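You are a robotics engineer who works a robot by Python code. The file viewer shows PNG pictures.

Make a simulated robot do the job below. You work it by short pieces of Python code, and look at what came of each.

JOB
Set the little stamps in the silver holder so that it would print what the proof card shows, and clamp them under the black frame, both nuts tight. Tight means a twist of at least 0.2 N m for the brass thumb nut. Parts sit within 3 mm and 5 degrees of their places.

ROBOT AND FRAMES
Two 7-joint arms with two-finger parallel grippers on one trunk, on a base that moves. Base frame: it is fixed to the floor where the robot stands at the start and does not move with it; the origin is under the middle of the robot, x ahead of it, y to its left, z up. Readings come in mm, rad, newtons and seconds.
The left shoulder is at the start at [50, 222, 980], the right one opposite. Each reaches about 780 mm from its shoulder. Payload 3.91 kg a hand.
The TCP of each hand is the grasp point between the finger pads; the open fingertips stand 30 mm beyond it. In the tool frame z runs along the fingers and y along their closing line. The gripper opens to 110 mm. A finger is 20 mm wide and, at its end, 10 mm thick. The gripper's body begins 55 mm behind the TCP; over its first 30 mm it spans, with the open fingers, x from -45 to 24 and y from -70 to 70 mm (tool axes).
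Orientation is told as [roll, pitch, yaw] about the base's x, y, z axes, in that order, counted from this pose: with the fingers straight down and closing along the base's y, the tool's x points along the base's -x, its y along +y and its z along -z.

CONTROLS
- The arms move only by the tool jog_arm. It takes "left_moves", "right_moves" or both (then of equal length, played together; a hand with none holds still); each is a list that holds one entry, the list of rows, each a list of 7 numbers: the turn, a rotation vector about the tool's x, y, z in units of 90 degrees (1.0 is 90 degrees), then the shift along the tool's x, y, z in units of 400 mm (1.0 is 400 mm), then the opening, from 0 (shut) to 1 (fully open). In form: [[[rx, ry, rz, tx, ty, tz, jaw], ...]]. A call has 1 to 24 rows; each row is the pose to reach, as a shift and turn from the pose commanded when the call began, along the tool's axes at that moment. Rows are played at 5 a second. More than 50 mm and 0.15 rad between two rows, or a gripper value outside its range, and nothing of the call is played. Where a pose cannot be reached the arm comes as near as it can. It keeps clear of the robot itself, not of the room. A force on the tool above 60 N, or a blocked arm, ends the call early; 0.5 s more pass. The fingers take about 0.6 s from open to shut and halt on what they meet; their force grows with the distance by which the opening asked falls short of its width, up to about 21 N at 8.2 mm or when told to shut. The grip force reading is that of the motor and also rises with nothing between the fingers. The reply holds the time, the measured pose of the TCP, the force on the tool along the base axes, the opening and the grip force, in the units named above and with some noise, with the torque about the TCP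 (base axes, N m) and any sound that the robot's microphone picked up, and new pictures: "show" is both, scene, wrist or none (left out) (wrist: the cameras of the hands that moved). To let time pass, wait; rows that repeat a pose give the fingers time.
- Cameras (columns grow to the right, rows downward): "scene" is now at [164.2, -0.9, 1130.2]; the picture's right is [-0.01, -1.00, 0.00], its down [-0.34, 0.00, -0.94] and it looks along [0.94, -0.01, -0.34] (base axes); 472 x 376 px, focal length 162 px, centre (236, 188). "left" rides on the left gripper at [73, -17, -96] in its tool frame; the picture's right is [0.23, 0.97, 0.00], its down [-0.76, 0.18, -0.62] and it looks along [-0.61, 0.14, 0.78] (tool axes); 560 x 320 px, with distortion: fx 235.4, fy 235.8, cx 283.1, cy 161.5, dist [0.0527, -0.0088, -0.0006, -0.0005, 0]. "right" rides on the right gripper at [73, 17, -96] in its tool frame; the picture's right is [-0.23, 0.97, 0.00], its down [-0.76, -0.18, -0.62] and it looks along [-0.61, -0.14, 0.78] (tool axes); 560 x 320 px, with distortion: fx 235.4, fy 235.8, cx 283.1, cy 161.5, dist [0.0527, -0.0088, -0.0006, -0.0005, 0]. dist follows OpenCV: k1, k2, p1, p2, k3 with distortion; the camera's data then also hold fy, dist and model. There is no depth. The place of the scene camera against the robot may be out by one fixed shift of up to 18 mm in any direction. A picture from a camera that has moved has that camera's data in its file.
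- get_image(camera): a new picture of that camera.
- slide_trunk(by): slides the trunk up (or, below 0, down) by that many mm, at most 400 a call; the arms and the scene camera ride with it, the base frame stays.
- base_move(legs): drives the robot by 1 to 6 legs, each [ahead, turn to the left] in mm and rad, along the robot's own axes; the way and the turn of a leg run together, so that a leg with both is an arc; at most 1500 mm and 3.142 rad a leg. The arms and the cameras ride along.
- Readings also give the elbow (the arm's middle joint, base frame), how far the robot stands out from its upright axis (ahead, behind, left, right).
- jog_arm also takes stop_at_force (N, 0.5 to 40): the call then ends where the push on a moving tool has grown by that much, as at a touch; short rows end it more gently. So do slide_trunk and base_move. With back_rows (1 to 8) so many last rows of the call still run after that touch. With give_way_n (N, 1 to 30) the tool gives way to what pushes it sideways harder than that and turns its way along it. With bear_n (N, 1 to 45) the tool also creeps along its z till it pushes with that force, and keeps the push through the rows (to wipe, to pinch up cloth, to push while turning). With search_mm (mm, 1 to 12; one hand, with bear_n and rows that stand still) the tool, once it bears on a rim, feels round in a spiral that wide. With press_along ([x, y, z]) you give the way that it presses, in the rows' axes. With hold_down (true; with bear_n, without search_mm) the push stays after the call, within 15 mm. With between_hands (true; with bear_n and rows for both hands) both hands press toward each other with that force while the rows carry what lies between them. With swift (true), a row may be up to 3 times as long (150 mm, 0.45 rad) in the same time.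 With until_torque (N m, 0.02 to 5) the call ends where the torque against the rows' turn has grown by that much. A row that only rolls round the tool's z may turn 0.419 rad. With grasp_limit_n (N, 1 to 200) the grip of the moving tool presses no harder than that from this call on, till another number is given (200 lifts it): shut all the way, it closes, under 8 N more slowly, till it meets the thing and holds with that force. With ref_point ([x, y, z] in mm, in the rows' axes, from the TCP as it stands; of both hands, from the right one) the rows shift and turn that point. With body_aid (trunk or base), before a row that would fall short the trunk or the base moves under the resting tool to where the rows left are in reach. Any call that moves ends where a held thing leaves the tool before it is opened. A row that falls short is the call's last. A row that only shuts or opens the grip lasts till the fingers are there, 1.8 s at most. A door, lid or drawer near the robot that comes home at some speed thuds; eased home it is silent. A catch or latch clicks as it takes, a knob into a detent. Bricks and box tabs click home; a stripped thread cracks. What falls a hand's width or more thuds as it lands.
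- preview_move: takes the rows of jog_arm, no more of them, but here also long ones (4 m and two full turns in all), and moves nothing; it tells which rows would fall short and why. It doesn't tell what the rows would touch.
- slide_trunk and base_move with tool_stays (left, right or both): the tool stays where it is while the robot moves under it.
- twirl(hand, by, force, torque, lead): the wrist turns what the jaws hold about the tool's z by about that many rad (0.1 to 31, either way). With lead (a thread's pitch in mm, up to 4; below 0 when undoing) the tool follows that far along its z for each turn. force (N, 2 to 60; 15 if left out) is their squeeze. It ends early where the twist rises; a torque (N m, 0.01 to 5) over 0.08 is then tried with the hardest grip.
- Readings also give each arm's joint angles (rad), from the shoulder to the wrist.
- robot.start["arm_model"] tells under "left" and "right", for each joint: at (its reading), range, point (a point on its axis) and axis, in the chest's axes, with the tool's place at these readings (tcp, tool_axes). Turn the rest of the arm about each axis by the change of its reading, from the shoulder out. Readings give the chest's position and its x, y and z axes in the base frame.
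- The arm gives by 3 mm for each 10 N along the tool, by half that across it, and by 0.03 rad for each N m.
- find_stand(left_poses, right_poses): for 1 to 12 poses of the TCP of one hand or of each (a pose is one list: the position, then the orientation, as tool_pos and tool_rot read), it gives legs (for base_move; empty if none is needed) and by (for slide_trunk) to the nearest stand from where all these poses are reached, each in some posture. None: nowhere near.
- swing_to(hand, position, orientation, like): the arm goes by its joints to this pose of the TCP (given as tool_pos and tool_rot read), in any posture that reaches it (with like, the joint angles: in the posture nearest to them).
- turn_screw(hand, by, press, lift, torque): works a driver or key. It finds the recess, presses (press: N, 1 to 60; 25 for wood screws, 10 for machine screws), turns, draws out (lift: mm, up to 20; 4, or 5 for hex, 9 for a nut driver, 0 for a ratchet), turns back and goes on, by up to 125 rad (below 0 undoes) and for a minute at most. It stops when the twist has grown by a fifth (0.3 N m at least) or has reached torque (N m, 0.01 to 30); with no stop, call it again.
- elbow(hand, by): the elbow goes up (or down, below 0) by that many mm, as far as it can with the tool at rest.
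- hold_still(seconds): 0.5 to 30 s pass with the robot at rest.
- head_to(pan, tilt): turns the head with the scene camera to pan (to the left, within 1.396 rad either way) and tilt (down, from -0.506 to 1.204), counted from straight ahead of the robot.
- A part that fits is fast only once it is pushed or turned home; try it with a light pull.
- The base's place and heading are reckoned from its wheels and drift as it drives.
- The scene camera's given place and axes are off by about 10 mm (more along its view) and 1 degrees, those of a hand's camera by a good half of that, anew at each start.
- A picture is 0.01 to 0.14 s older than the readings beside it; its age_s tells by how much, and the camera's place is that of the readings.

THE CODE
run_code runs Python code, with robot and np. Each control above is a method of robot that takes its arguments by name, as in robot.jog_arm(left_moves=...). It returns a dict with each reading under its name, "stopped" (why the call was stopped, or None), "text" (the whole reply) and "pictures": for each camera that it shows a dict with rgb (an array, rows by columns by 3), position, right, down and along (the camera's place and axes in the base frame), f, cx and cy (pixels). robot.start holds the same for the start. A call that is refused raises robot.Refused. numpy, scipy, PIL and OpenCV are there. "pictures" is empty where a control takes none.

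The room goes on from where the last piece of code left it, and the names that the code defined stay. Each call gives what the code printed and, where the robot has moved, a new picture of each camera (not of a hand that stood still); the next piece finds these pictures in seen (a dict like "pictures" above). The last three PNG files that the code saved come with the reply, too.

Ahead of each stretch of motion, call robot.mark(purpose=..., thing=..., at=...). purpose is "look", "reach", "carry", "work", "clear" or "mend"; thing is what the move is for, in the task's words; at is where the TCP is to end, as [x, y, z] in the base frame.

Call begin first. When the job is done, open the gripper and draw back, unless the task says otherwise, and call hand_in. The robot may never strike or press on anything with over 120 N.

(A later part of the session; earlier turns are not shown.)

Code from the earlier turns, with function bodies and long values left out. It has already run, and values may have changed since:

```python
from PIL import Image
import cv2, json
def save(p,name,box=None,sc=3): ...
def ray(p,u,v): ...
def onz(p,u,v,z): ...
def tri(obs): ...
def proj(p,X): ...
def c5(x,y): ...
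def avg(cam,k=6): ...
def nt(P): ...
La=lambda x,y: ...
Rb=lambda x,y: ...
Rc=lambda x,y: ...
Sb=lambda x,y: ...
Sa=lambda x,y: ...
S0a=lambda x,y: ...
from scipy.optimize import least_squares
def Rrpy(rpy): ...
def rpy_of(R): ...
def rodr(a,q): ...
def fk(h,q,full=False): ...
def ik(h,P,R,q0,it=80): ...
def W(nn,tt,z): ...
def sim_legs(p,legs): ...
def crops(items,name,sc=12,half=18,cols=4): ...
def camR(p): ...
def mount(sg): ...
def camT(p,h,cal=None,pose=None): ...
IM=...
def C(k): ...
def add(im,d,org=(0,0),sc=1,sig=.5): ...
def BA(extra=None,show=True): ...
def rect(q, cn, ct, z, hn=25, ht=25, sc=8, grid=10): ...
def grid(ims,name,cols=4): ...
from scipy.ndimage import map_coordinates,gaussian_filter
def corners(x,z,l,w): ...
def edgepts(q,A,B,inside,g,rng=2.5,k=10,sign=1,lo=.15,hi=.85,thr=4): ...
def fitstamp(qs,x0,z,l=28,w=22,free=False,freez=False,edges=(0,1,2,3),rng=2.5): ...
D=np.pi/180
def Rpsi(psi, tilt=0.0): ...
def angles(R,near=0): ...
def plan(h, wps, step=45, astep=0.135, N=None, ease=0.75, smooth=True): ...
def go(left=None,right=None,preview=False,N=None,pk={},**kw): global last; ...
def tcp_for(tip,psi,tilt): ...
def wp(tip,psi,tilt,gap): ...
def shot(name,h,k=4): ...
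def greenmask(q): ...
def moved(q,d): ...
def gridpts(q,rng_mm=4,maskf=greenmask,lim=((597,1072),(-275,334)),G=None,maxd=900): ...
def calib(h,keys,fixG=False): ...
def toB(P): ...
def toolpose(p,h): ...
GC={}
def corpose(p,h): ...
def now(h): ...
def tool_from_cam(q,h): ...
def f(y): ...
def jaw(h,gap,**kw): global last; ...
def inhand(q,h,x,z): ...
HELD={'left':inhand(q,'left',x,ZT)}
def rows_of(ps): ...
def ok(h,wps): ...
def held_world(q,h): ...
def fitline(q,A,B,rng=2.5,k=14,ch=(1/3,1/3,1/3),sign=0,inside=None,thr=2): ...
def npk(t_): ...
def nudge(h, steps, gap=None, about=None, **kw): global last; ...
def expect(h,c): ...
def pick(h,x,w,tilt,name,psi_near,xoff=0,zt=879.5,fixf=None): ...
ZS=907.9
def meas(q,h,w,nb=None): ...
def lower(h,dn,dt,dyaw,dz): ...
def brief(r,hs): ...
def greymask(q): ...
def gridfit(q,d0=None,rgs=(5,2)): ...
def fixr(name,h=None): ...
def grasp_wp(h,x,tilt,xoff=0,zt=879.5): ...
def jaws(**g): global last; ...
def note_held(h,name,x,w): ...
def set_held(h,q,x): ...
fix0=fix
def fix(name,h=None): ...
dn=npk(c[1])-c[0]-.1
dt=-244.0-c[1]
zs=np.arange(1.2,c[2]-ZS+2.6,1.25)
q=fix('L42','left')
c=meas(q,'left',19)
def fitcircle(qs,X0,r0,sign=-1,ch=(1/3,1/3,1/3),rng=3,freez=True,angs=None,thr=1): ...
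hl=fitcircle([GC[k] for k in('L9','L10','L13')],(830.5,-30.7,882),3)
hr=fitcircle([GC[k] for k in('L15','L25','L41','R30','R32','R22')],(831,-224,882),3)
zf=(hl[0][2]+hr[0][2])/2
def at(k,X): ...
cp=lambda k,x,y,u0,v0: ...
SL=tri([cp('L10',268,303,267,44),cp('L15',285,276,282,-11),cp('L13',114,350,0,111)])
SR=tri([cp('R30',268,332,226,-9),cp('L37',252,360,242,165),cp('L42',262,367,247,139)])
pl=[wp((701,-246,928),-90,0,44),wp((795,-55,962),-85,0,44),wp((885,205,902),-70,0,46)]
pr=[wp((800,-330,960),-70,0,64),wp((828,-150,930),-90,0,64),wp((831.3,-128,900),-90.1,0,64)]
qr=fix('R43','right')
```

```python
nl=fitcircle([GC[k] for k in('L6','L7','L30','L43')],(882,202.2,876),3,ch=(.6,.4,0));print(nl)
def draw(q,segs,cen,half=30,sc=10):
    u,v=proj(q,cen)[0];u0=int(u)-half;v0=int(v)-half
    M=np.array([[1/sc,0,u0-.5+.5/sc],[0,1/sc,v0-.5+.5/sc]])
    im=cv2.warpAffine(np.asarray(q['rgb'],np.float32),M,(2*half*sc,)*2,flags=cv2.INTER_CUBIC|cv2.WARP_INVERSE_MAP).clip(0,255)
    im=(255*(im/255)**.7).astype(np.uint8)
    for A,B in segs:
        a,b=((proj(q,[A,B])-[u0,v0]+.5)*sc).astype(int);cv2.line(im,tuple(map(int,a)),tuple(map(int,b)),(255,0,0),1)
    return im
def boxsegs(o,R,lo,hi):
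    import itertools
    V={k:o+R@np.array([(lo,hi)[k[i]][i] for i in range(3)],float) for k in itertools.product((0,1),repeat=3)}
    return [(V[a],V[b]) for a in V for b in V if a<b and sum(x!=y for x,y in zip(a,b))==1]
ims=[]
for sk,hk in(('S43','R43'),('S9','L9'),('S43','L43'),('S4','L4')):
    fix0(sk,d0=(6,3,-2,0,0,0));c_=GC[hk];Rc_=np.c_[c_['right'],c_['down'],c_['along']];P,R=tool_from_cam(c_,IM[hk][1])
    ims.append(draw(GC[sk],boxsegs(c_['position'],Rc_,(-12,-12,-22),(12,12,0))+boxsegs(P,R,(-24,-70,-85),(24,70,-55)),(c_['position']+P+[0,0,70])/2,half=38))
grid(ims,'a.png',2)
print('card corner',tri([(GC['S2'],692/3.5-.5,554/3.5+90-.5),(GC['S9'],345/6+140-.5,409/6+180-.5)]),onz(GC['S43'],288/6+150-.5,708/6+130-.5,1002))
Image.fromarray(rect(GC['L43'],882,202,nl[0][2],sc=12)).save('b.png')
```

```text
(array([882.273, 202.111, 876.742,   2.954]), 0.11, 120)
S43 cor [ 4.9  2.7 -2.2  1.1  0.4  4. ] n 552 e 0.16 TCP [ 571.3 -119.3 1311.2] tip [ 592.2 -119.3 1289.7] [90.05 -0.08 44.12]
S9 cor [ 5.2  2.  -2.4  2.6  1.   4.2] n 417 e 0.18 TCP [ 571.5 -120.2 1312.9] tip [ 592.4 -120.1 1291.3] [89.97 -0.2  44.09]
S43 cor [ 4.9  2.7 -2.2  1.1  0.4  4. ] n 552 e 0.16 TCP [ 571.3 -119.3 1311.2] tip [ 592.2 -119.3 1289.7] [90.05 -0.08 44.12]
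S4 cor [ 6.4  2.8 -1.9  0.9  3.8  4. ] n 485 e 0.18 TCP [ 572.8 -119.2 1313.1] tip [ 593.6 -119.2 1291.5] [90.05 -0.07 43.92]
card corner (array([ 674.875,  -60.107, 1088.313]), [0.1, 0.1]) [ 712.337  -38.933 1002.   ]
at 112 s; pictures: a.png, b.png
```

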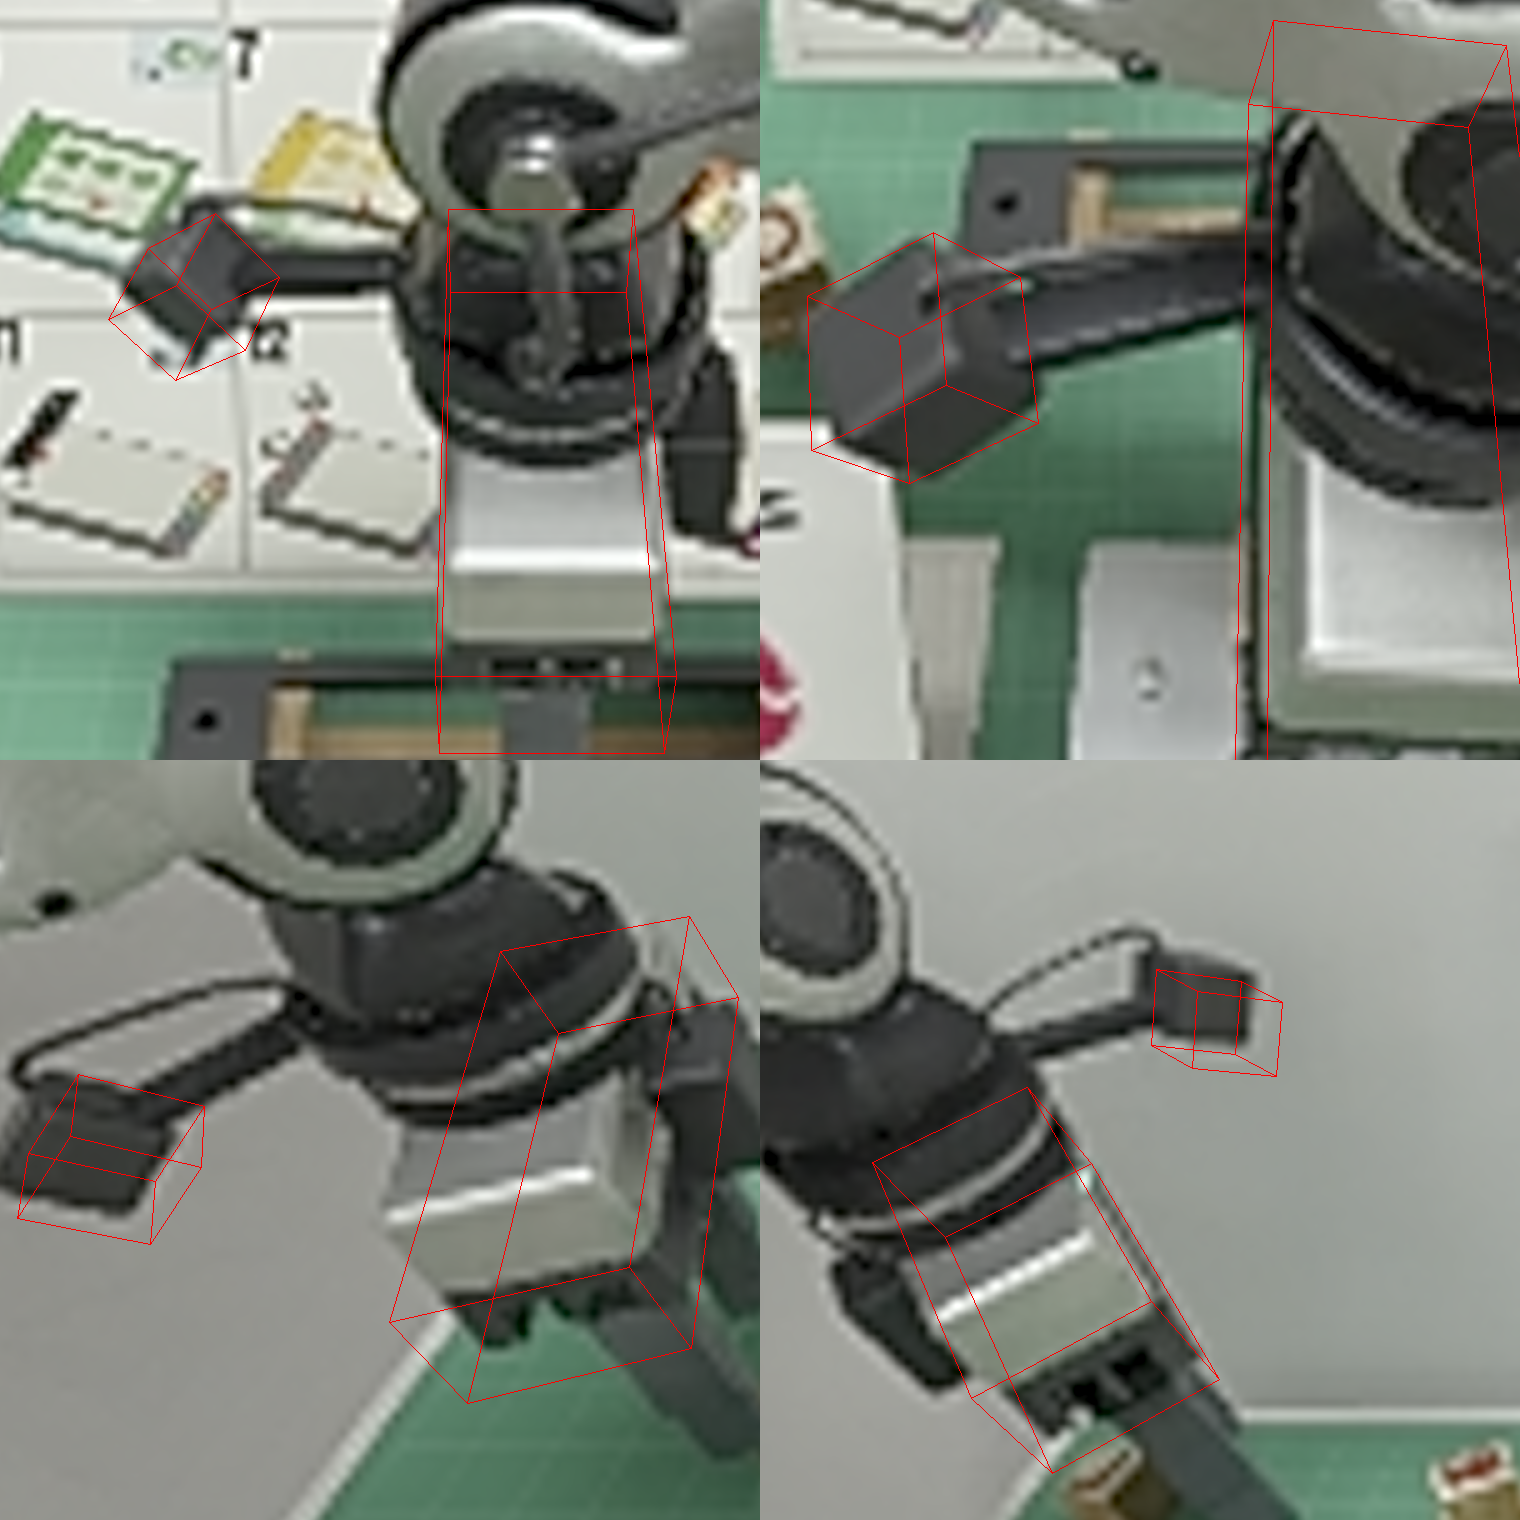

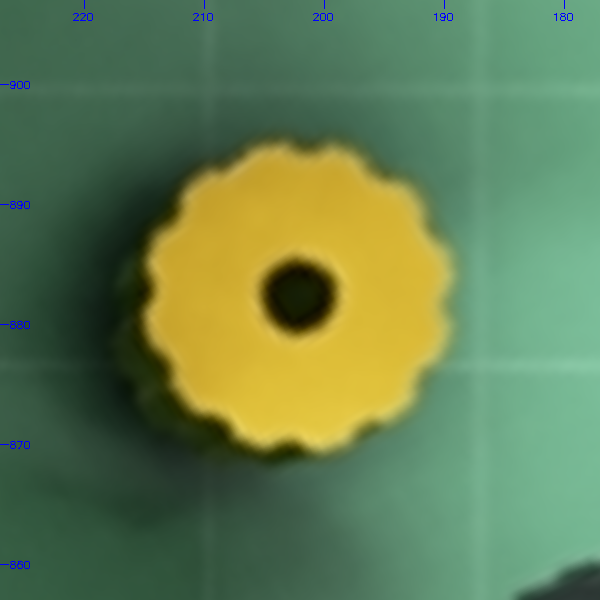

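```python
qr=fix('R44','right')
go(right=[wp((831.3,-127.7,874.6),-90.1,0,64)],pk=dict(step=12))
qr=fix('R45','right')
P,R=tool_from_cam(qr,'right');tipz=(P+30*R[:,2])[2]
if 873<tipz<876.3:
    jaws(right=0)
    qr=fix('R46','right')
Image.fromarray(rect(qr,831,-148,880.5,36,100,7)).save('a.png')
```

```text
R44 cor [ 3.4  4.7  4.5 -2.   0.6  2.8] n 67 e 0.08 TCP [ 829.9 -127.   932.1] tip [ 830.  -127.1  902.1] [-90.19  -0.2   -0.19]
right tip [ 832.1 -127.5  873.9] ang [-90.2   0.1   0.2] F [0.4 0.7 0.6] T [-0.    0.03  0.  ] gap 64.7 grip 0.1 q [ 1.57  0.21 -2.    1.61 -1.58  1.14 -0.16]
t 113.4 []
R45 cor [ 2.7  4.6  4.3 -3.5 -5.6  5.7] n 36 e 0.05 TCP [ 831.5 -127.6  903.7] tip [ 831.6 -127.6  873.7] [-90.05   0.01  -0.13]
right tip [ 831.7 -127.8  873.5] ang [-90.1   0.   -0.1] F [ 0.2 -0.6  0.1] T [0.03 0.   0.02] gap 45.2 grip 21.3 q [ 1.57  0.21 -2.    1.61 -1.58  1.14 -0.16]
t 114.4 []
R46 cor [ 2.7  4.4  4.2 -2.6 -4.7  5.4] n 37 e 0.05 TCP [ 831.7 -128.   903.4] tip [ 831.7 -127.9  873.4] [-90.07   0.08  -0.06]
at 114 s; pictures: scene, right, a.png
```

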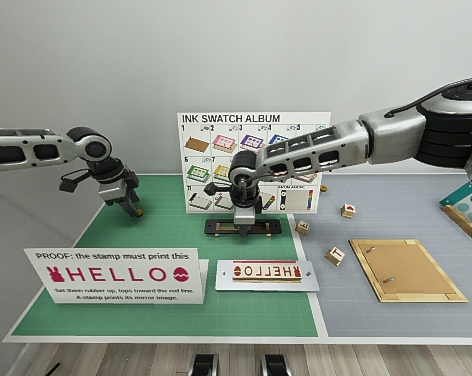

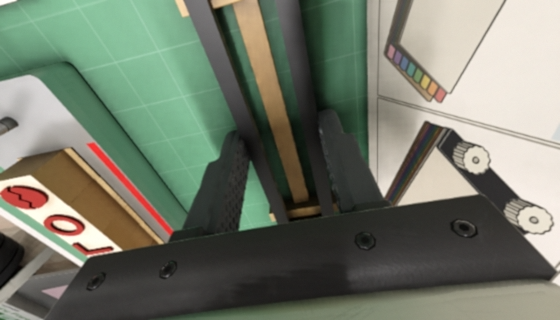

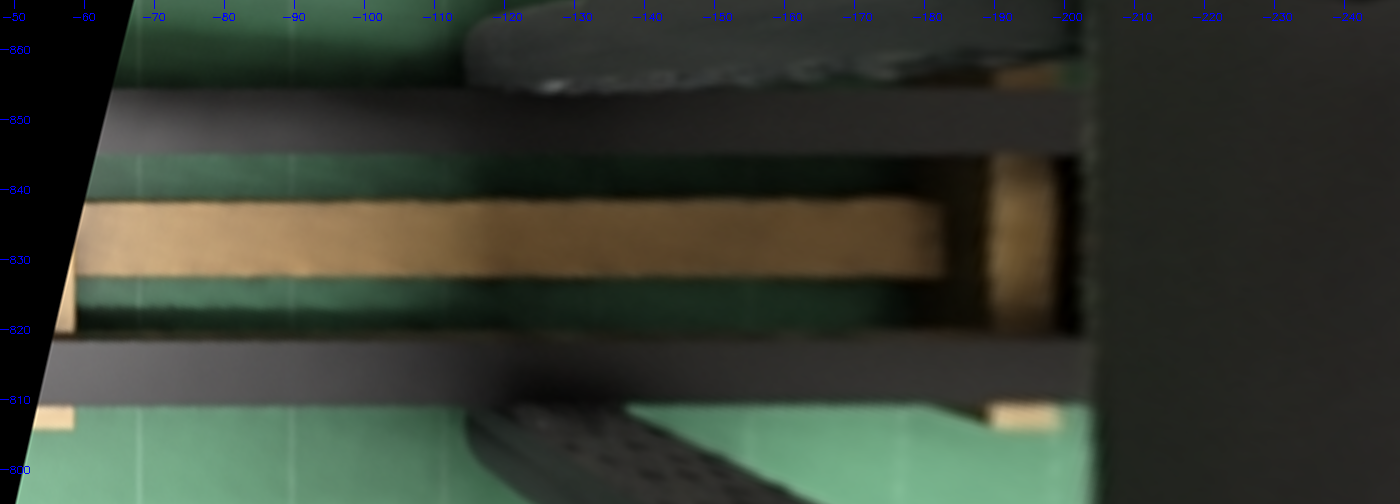

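```python
e1=fitline(qr,(809.2,-66,880.5),(809.2,-110,880.5));e2=fitline(qr,(809.2,-145,880.5),(809.2,-176,880.5));e3=fitline(qr,(854.3,-70,880.5),(854.3,-100,880.5),thr=.5);print(e1,e2,e3,(e1[0]-e2[0])/72.5/D)
HELD['right']=inhand(qr,'right',np.array([831.72,-127.7,-(e1[0]-e2[0])/72.5]),880.5);print(HELD['right'])
pr=[wp((828,-131,905),-90.1,0,0),wp((785,-171,932),-90.2,0,0),wp((712,-177.5,930),-90.4,0,0),wp((700.6,-177.6,916),-90.4,0,0)]
expect('right',(4.5,5.5,4.3,-2.3,-2,4.2))
if ok('right',pr+[wp((700.6,-177.6,885),-90.4,0,0)]):
    robot.mark(purpose='carry',thing='black frame',at=toB(wp((700.6,-177.6,885.5),-90.4,0,0)))
    go(right=pr,pk=dict(step=22))
    q=fix('R47','right');c,ph,Rw=held_world(q,'right');print(c,ph/D,Rw[:,2])
    grid([rect(q,701,-177,c[2],36,100,7),rect(q,701,-177,ZS,36,100,7)],'a.png',1)
    shot('S47','scene');save(IM['S47'][0],'b.png',(195,205,335,305),9)
```

```text
[808.906   0.075  14.      0.032] [809.053   0.058  14.      0.034] [854.221   0.031  14.      0.046] -0.11570203640717194
(array([ 0.247,  0.043, 22.948]), array([[ 0.003,  1.   ,  0.001],
       [ 1.   , -0.003,  0.001],
       [ 0.001,  0.001, -1.   ]]))
7 every row is in reach
right tip [ 701.7 -178.3  916.2] ang [-90.1  -0.    0.1] F [ 0.3  0.2 -1. ] T [-0.01  0.01 -0.04] gap 45.2 grip 21.4 q [ 1.71  0.4  -2.03  2.25 -1.72  1.18  0.28]
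t 117.0 []
R47 cor [ 5.8  5.3  4.1 -1.9 -0.7  4.5] n 102 e 0.1 TCP [ 703.  -178.5  946. ] tip [ 702.9 -178.5  916. ] [-90.12   0.     0.13]
[ 702.985 -178.235  923.038] 0.06799563075290499 [0.003 0.001 1.   ]
at 117 s; pictures: scene, right, a.png, b.png
```

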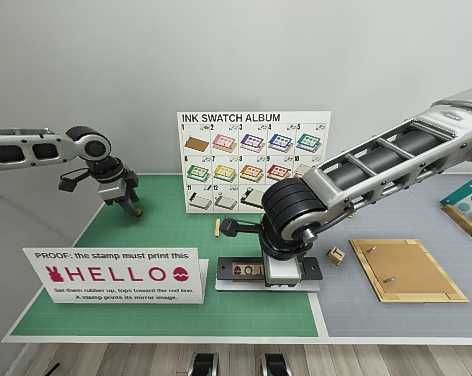

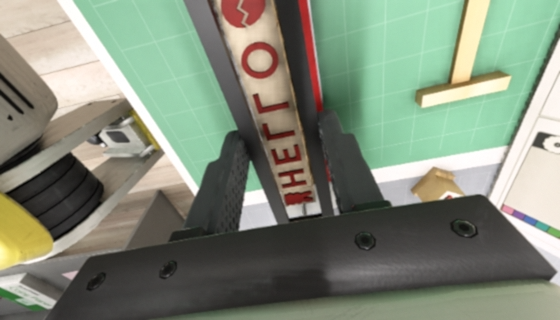

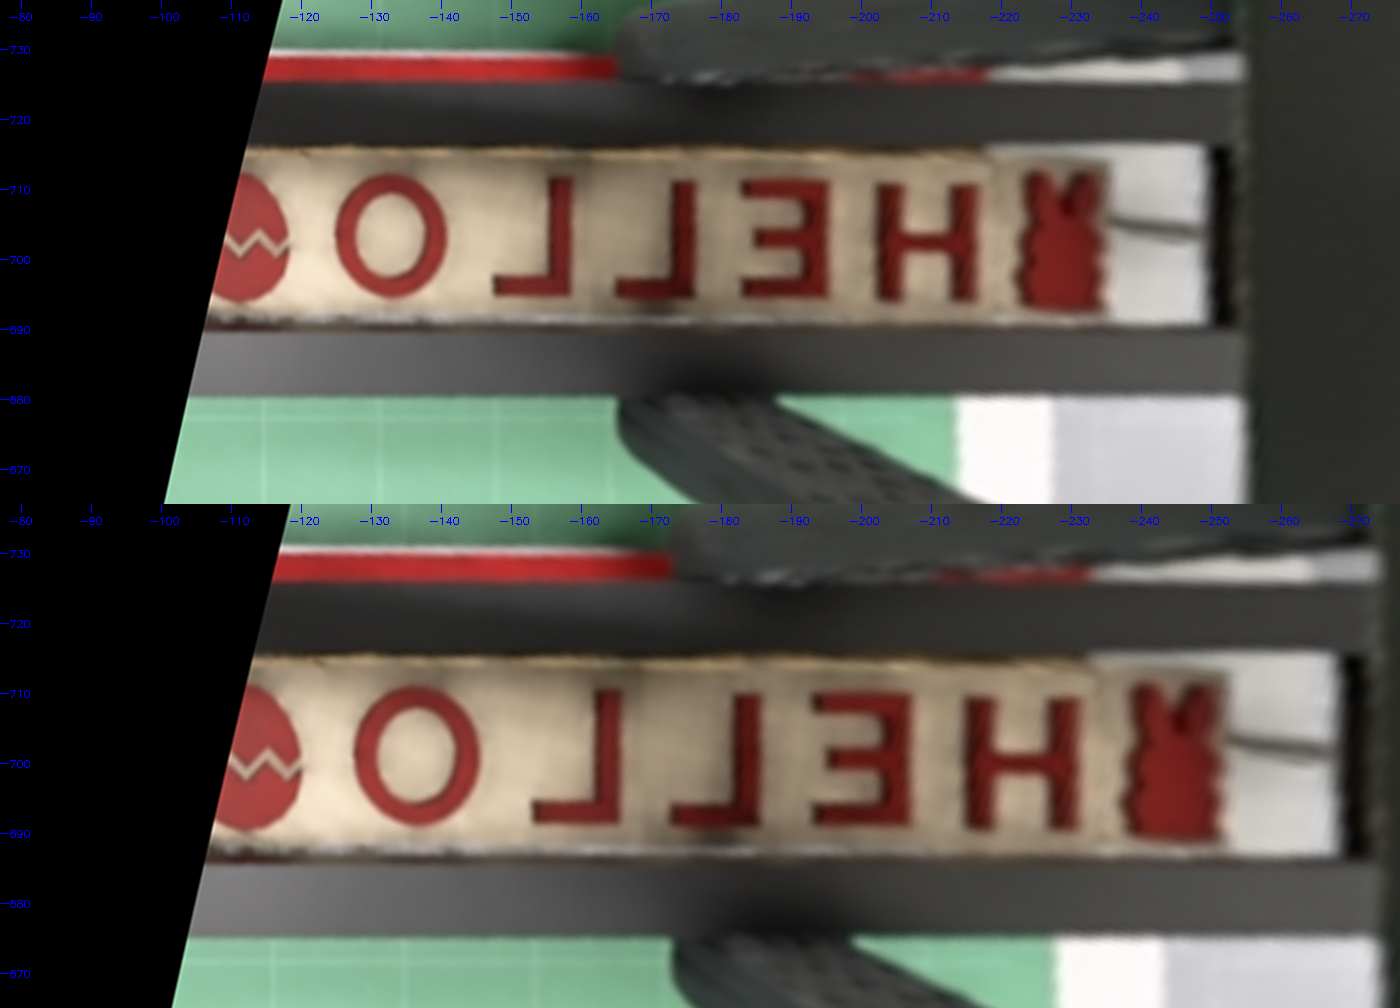

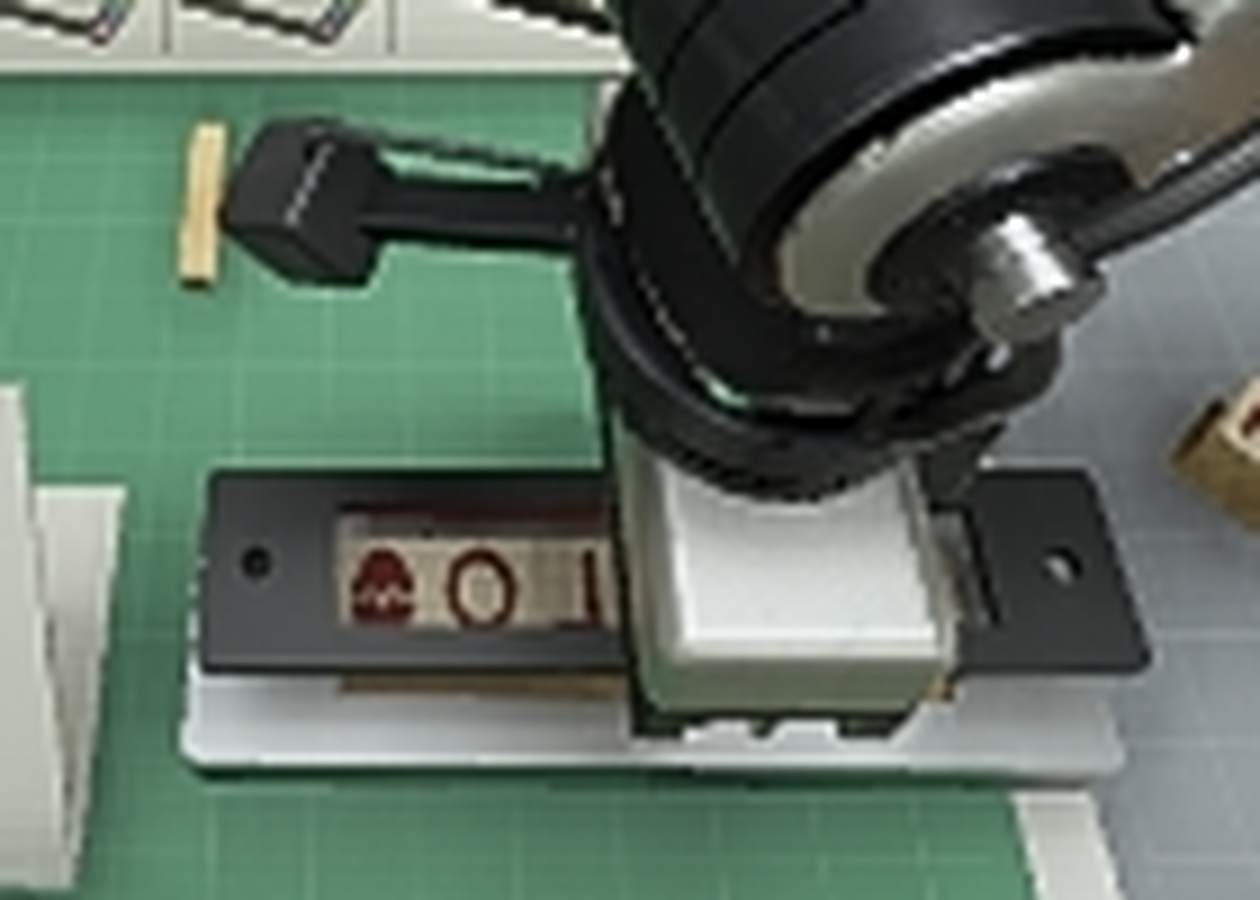

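```python
def mframe(q):
    c,ph,Rw=held_world(q,'right');z=c[2];ne=c[0]-22.6
    e1=fitline(q,(ne,c[1]+66,z),(ne,c[1]+18,z));e2=fitline(q,(ne,c[1]-16,z),(ne,c[1]-70,z));e3=fitline(q,(ne+45.2,c[1]+56,z),(ne+45.2,c[1]+20,z))
    yaw=-(e1[0]-e2[0])/85/D;nc=(e1[0]+e2[0])/2+22.55
    print('frame model',c.round(2),round(ph/D,2),Rw[:,2].round(4),'edges',e1,e2,e3,'=> n',round(nc,2),'yaw',round(yaw,2));return np.array([nc,c[1],z,yaw])
m_=mframe(q)
d=np.array([700.8,-177.3,916.5,-.42])-m_
nudge('right',[d*.55,d])
q=fix('R48','right');m_=mframe(q)
grid([rect(q,701,-177,m_[2],30,100,7),rect(q,701,-177,ZS,30,100,7)],'a.png',1)
```

```text
frame model [ 702.99 -178.24  923.04] 0.07 [0.004 0.001 1.   ] edges [680.212   0.067  14.      0.03 ] [680.296   0.017  14.      0.034] [725.292  -0.197  14.      0.235] => n 702.8 yaw 0.06
right tip [ 702.  -177.2  911.1] ang [-90.5  -0.    0.2] F [0.3 0.5 0.1] T [-0.02 -0.03 -0.04] gap 45.2 grip 21.1 q [ 1.7   0.39 -2.04  2.25 -1.74  1.17  0.3 ]
t 117.7 []
R48 cor [ 4.4  5.   2.6 -0.2 -2.7  3.7] n 98 e 0.08 TCP [ 700.7 -177.4  939.5] tip [ 700.7 -177.4  909.5] [-90.57   0.06   0.09]
frame model [ 700.71 -177.16  916.59] -0.38 [0.003 0.    1.   ] edges [678.263  -0.378  14.      0.028] [677.69   -0.409  14.      0.034] [723.441  -0.44   14.      0.034] => n 700.53 yaw -0.39
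at 118 s; pictures: scene, right, a.png
```

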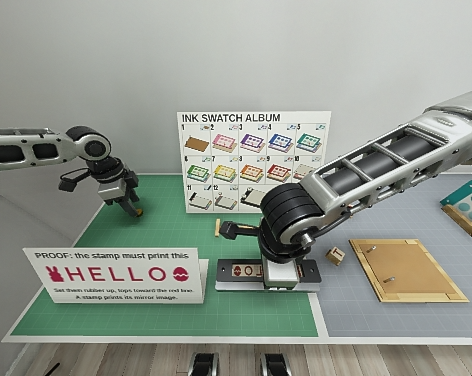

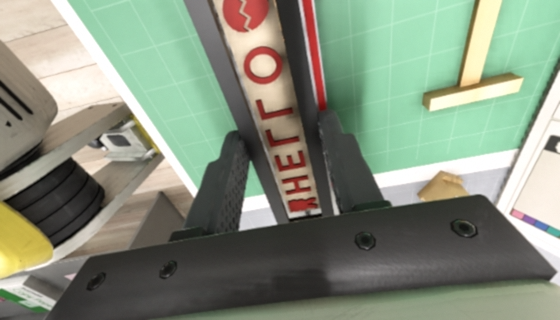

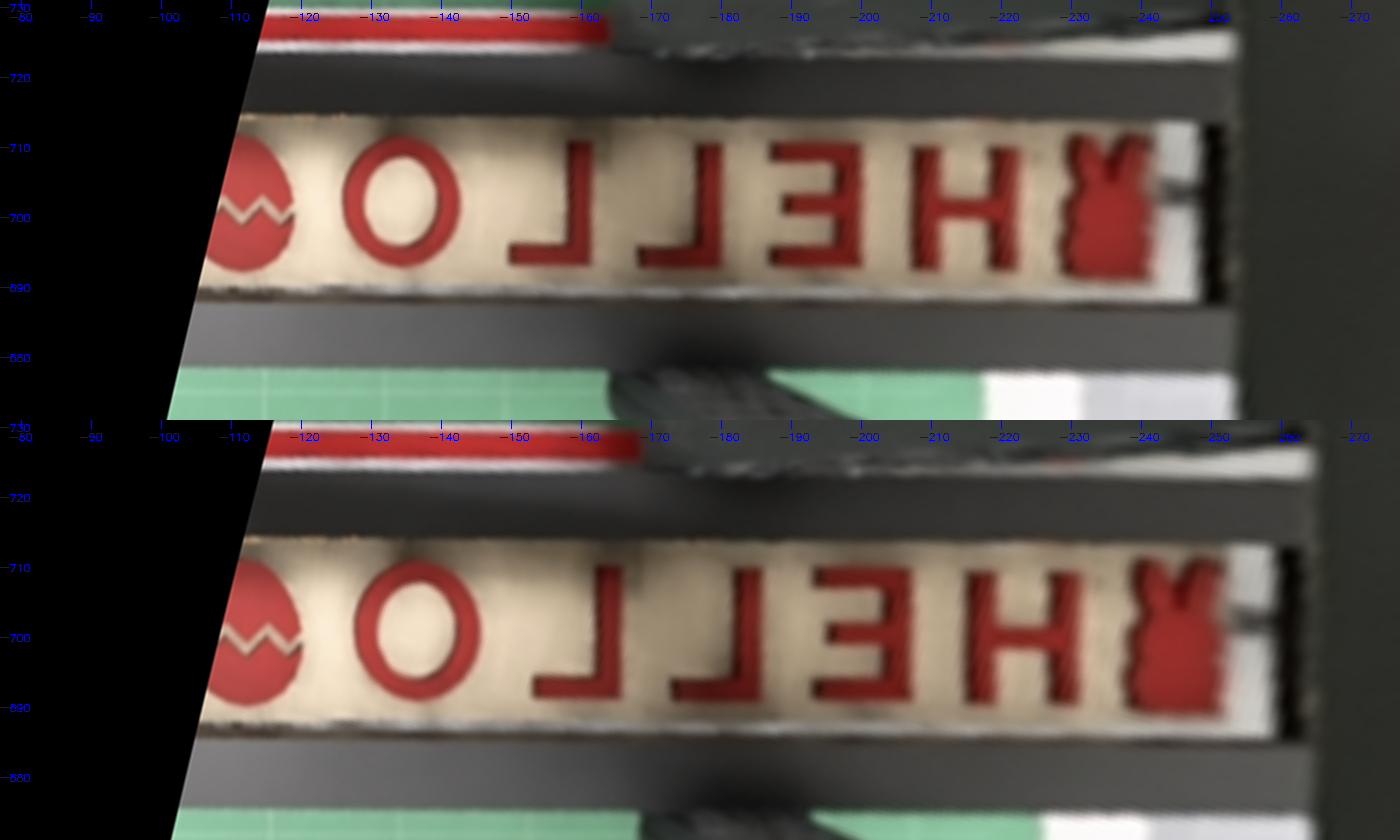

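```python
nudge('right',[(.25,0,-z) for z in(1,2.2,3.4,4.6,5.8,6.6)],stop_at_force=3)
q=fix('R49','right');m_=mframe(q)
grid([rect(q,701,-177,m_[2],30,100,7)],'a.png',1)
```

```text
right tip [ 699.3 -176.7  901.2] ang [-90.7  -0.    0. ] F [0.  0.1 0. ] T [-0.   -0.01 -0.04] gap 45.2 grip 21.1 q [ 1.7   0.38 -2.05  2.24 -1.75  1.16  0.31]
t 119.1 []
R49 cor [ 5.9  5.3  3.9  1.4 -1.2  4.4] n 106 e 0.1 TCP [ 700.8 -176.4  932.6] tip [ 700.7 -176.3  902.6] [-90.64   0.08   0.12]
frame model [ 700.78 -176.09  909.6 ] -0.45 [ 0.003 -0.     1.   ] edges [678.556  -0.574  14.      0.114] [677.768  -0.625  14.      0.069] [723.559  -0.499  14.      0.035] => n 700.71 yaw -0.53
at 119 s; pictures: scene, right, a.png
```

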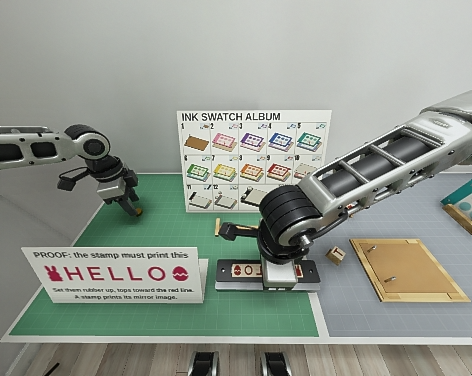

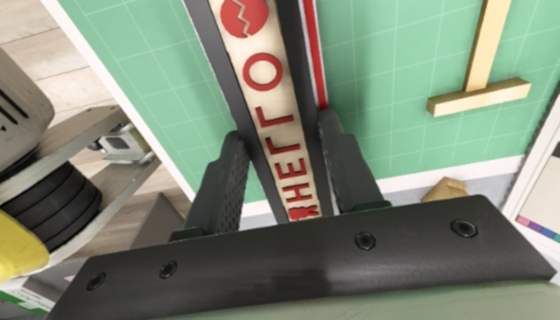

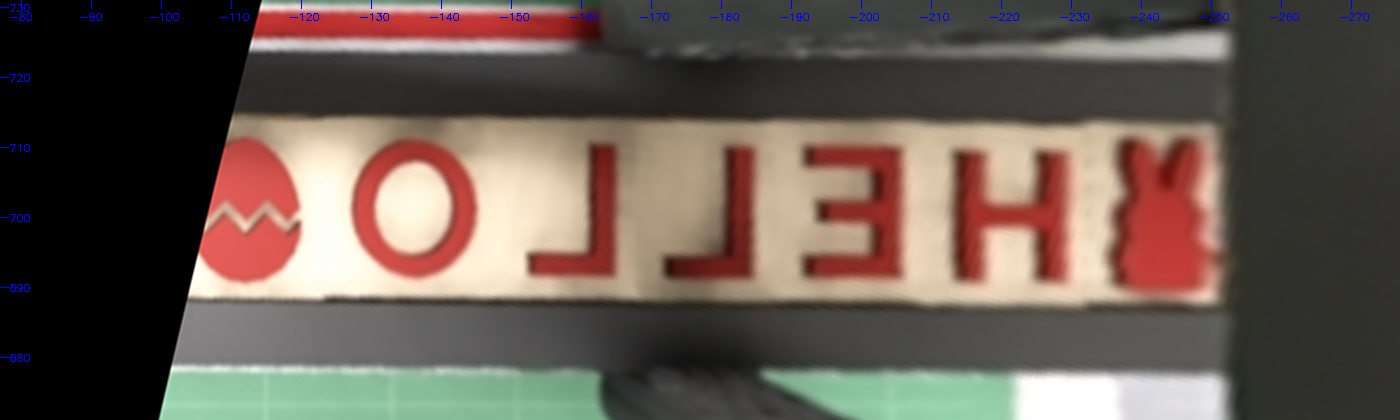

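```python
nudge('right',[(0,-1.2,0,.1)]+[(0,-1.2,-z,.1) for z in(1,2.2,3.6,5.5,8,10.5,13,15,16.3,17.3,18.3,19.2)],stop_at_force=4)
q=fix('R50','right');m_=mframe(q)
grid([rect(q,701,-177,m_[2],36,100,7)],'a.png',1)
shot('S50','scene');save(IM['S50'][0],'b.png',(195,225,335,305),9)
```

```text
right tip [ 700.3 -177.1  885.6] ang [-90.5   0.2   0. ] F [-0.1  0.7 -0.4] T [ 0.01 -0.04  0.02] gap 45.2 grip 21.0 q [ 1.66  0.37 -2.09  2.22 -1.81  1.14  0.32]
t 122.3 ['stopped in row 13 (right hand): the force on the tool changed by as mu']
R50 cor [ 5.6  4.2  4.  -0.1 -1.1  4.5] n 99 e 0.08 TCP [ 700.1 -178.2  915.7] tip [ 700.1 -178.2  885.7] [-90.54   0.08   0.03]
frame model [ 700.15 -177.97  892.74] -0.35 [0.002 0.    1.   ] edges [677.771  -0.39   14.      0.031] [677.182  -0.402  14.      0.026] [722.843  -0.405  14.      0.03 ] => n 700.03 yaw -0.4
at 122 s; pictures: scene, right, a.png, b.png
```

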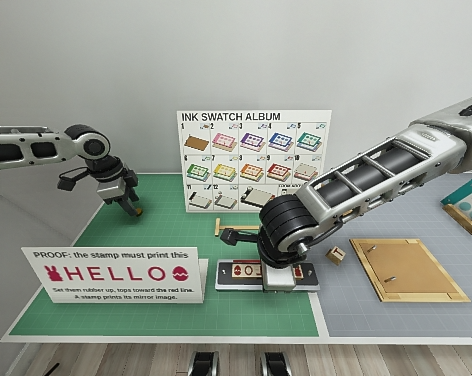

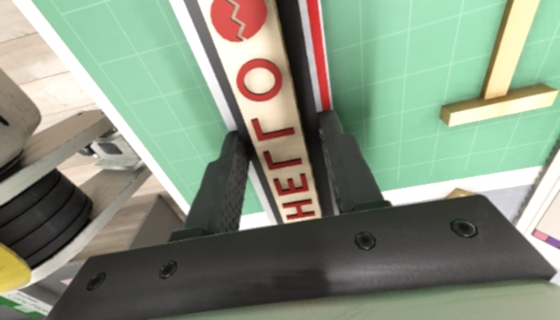

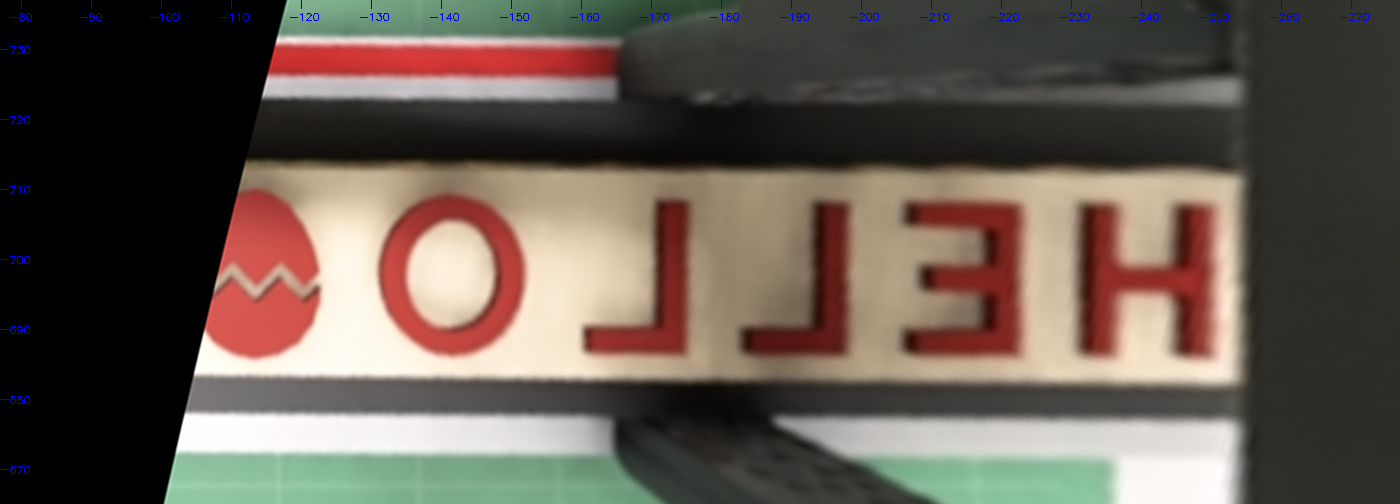

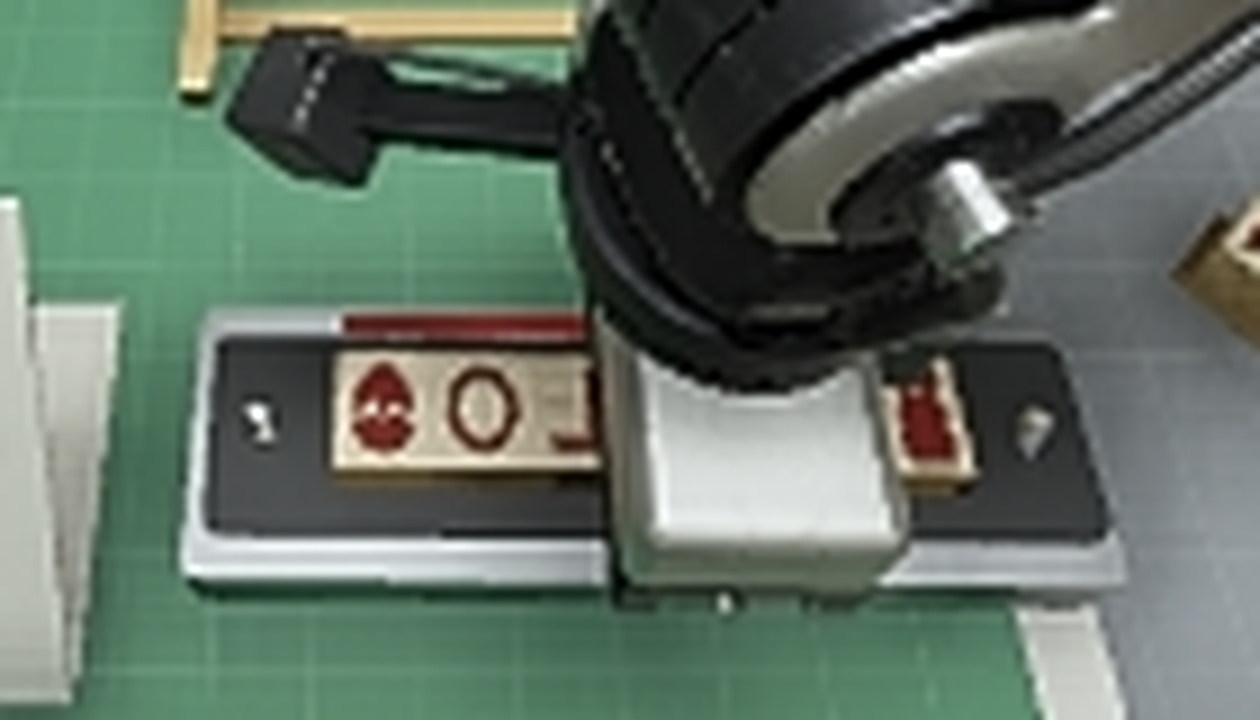

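```python
pr=[wp((702,-180,926),-91,0,60),wp((790,-390,955),-160,0,50),wp((890,-485,945),-250,0,46),wp((987,-433,905),-270,0,46)]
if ok('right',pr+[wp((989,-421,871),-270,0,46)]):
    robot.mark(purpose='clear',thing='black frame',at=toB(pr[0]))
    jaw('right',60)
    robot.mark(purpose='reach',thing='right brass thumb nut',at=toB(wp((989,-421,871),-270,0,46)))
    go(right=pr)
    q=fix('R51','right');shot('S51','scene')
    nr=fitcircle([q],(989,-421,876.8),3,ch=(.6,.4,0),freez=False,rng=5);print(nr)
    Image.fromarray(rect(q,989,-421,876.8,sc=10)).save('a.png')
    save(IM['S51'][0],'b.png',(195,90,415,305),6)
```

```text
28 every row is in reach
right tip [ 699.9 -178.2  885.8] ang [-90.5   0.1   0. ] F [ 0.2 -0.3  0.6] T [-0.02 -0.03  0.04] gap 59.6 grip 0.0 q [ 1.66  0.37 -2.09  2.22 -1.81  1.14  0.32]
t 122.9 []
right tip [ 985.3 -435.6  907.6] ang [-270.    -0.2   -0.3] F [-0.2  0.1  0.6] T [-0.03 -0.01  0.  ] gap 47.2 grip 0.0 q [ 1.64  0.66 -2.06  1.06 -1.29  1.22  1.91]
t 129.2 []
R51 cor [ 2.4 10.4  3.3 -1.8  2.7  3.5] n 159 e 0.11 TCP [ 982.3 -429.6  936.8] tip [ 982.  -429.5  906.8] [-270.01   -0.13   -0.47]
(array([ 989.47 , -422.259,  876.8  ,    2.846]), 0.05, 30)
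at 129 s; pictures: scene, right, a.png, b.png
```

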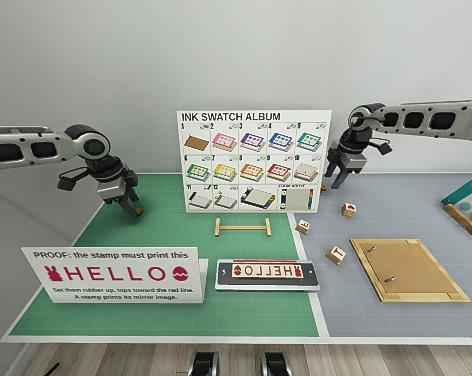

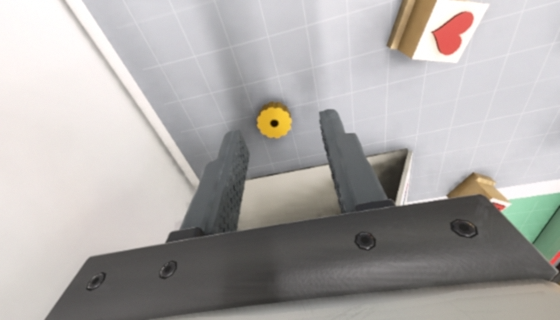

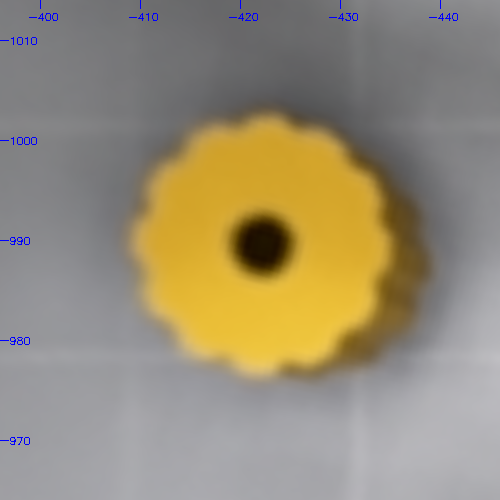

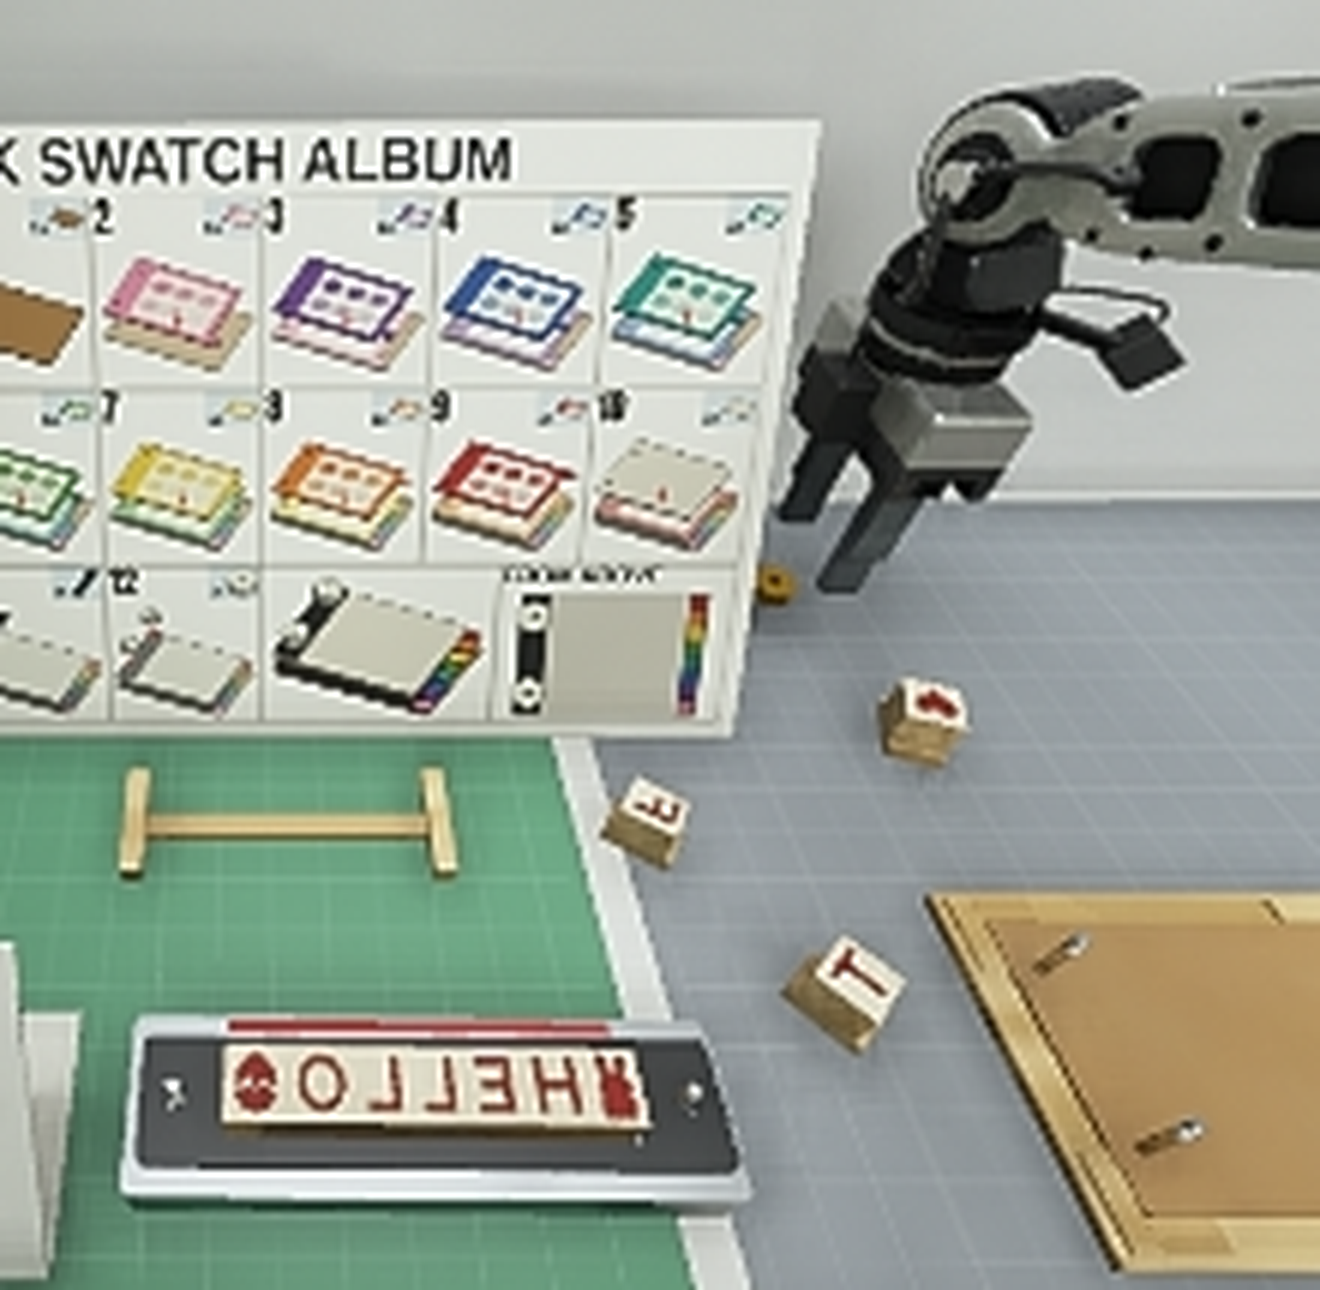

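```python
go(right=[wp((988.5,-423,890),-260,0,46),wp((989.5,-422.3,871.3),-256,0,46)],pk=dict(step=11))
q=fix('R52','right');P,R=tool_from_cam(q,'right')
nr=fitcircle([q],(989.5,-422.3,876.8),3,ch=(.6,.4,0),freez=False,rng=4);print(nr,R.T@(nr[0][:3]-P))
save(q,'b.png',(190,50,380,200),5)
```

```text
right tip [ 990.1 -422.6  868.1] ang [-256.1    0.2   -0.1] F [ 0.1  0.3 -0.3] T [-0.01  0.01  0.02] gap 47.2 grip 0.0 q [ 1.54  0.59 -2.04  0.96 -1.3   1.16  1.65]
t 130.7 []
R52 cor [ 2.  10.6  4.5 -0.7  2.   3.1] n 101 e 0.1 TCP [ 989.7 -422.2  899.3] tip [ 989.6 -422.3  869.3] [-256.11    0.19   -0.06]
(array([ 989.521, -422.256,  876.8  ,    2.898]), 0.04, 30) [-0.063  0.119 22.524]
at 131 s; pictures: scene, right, b.png
```

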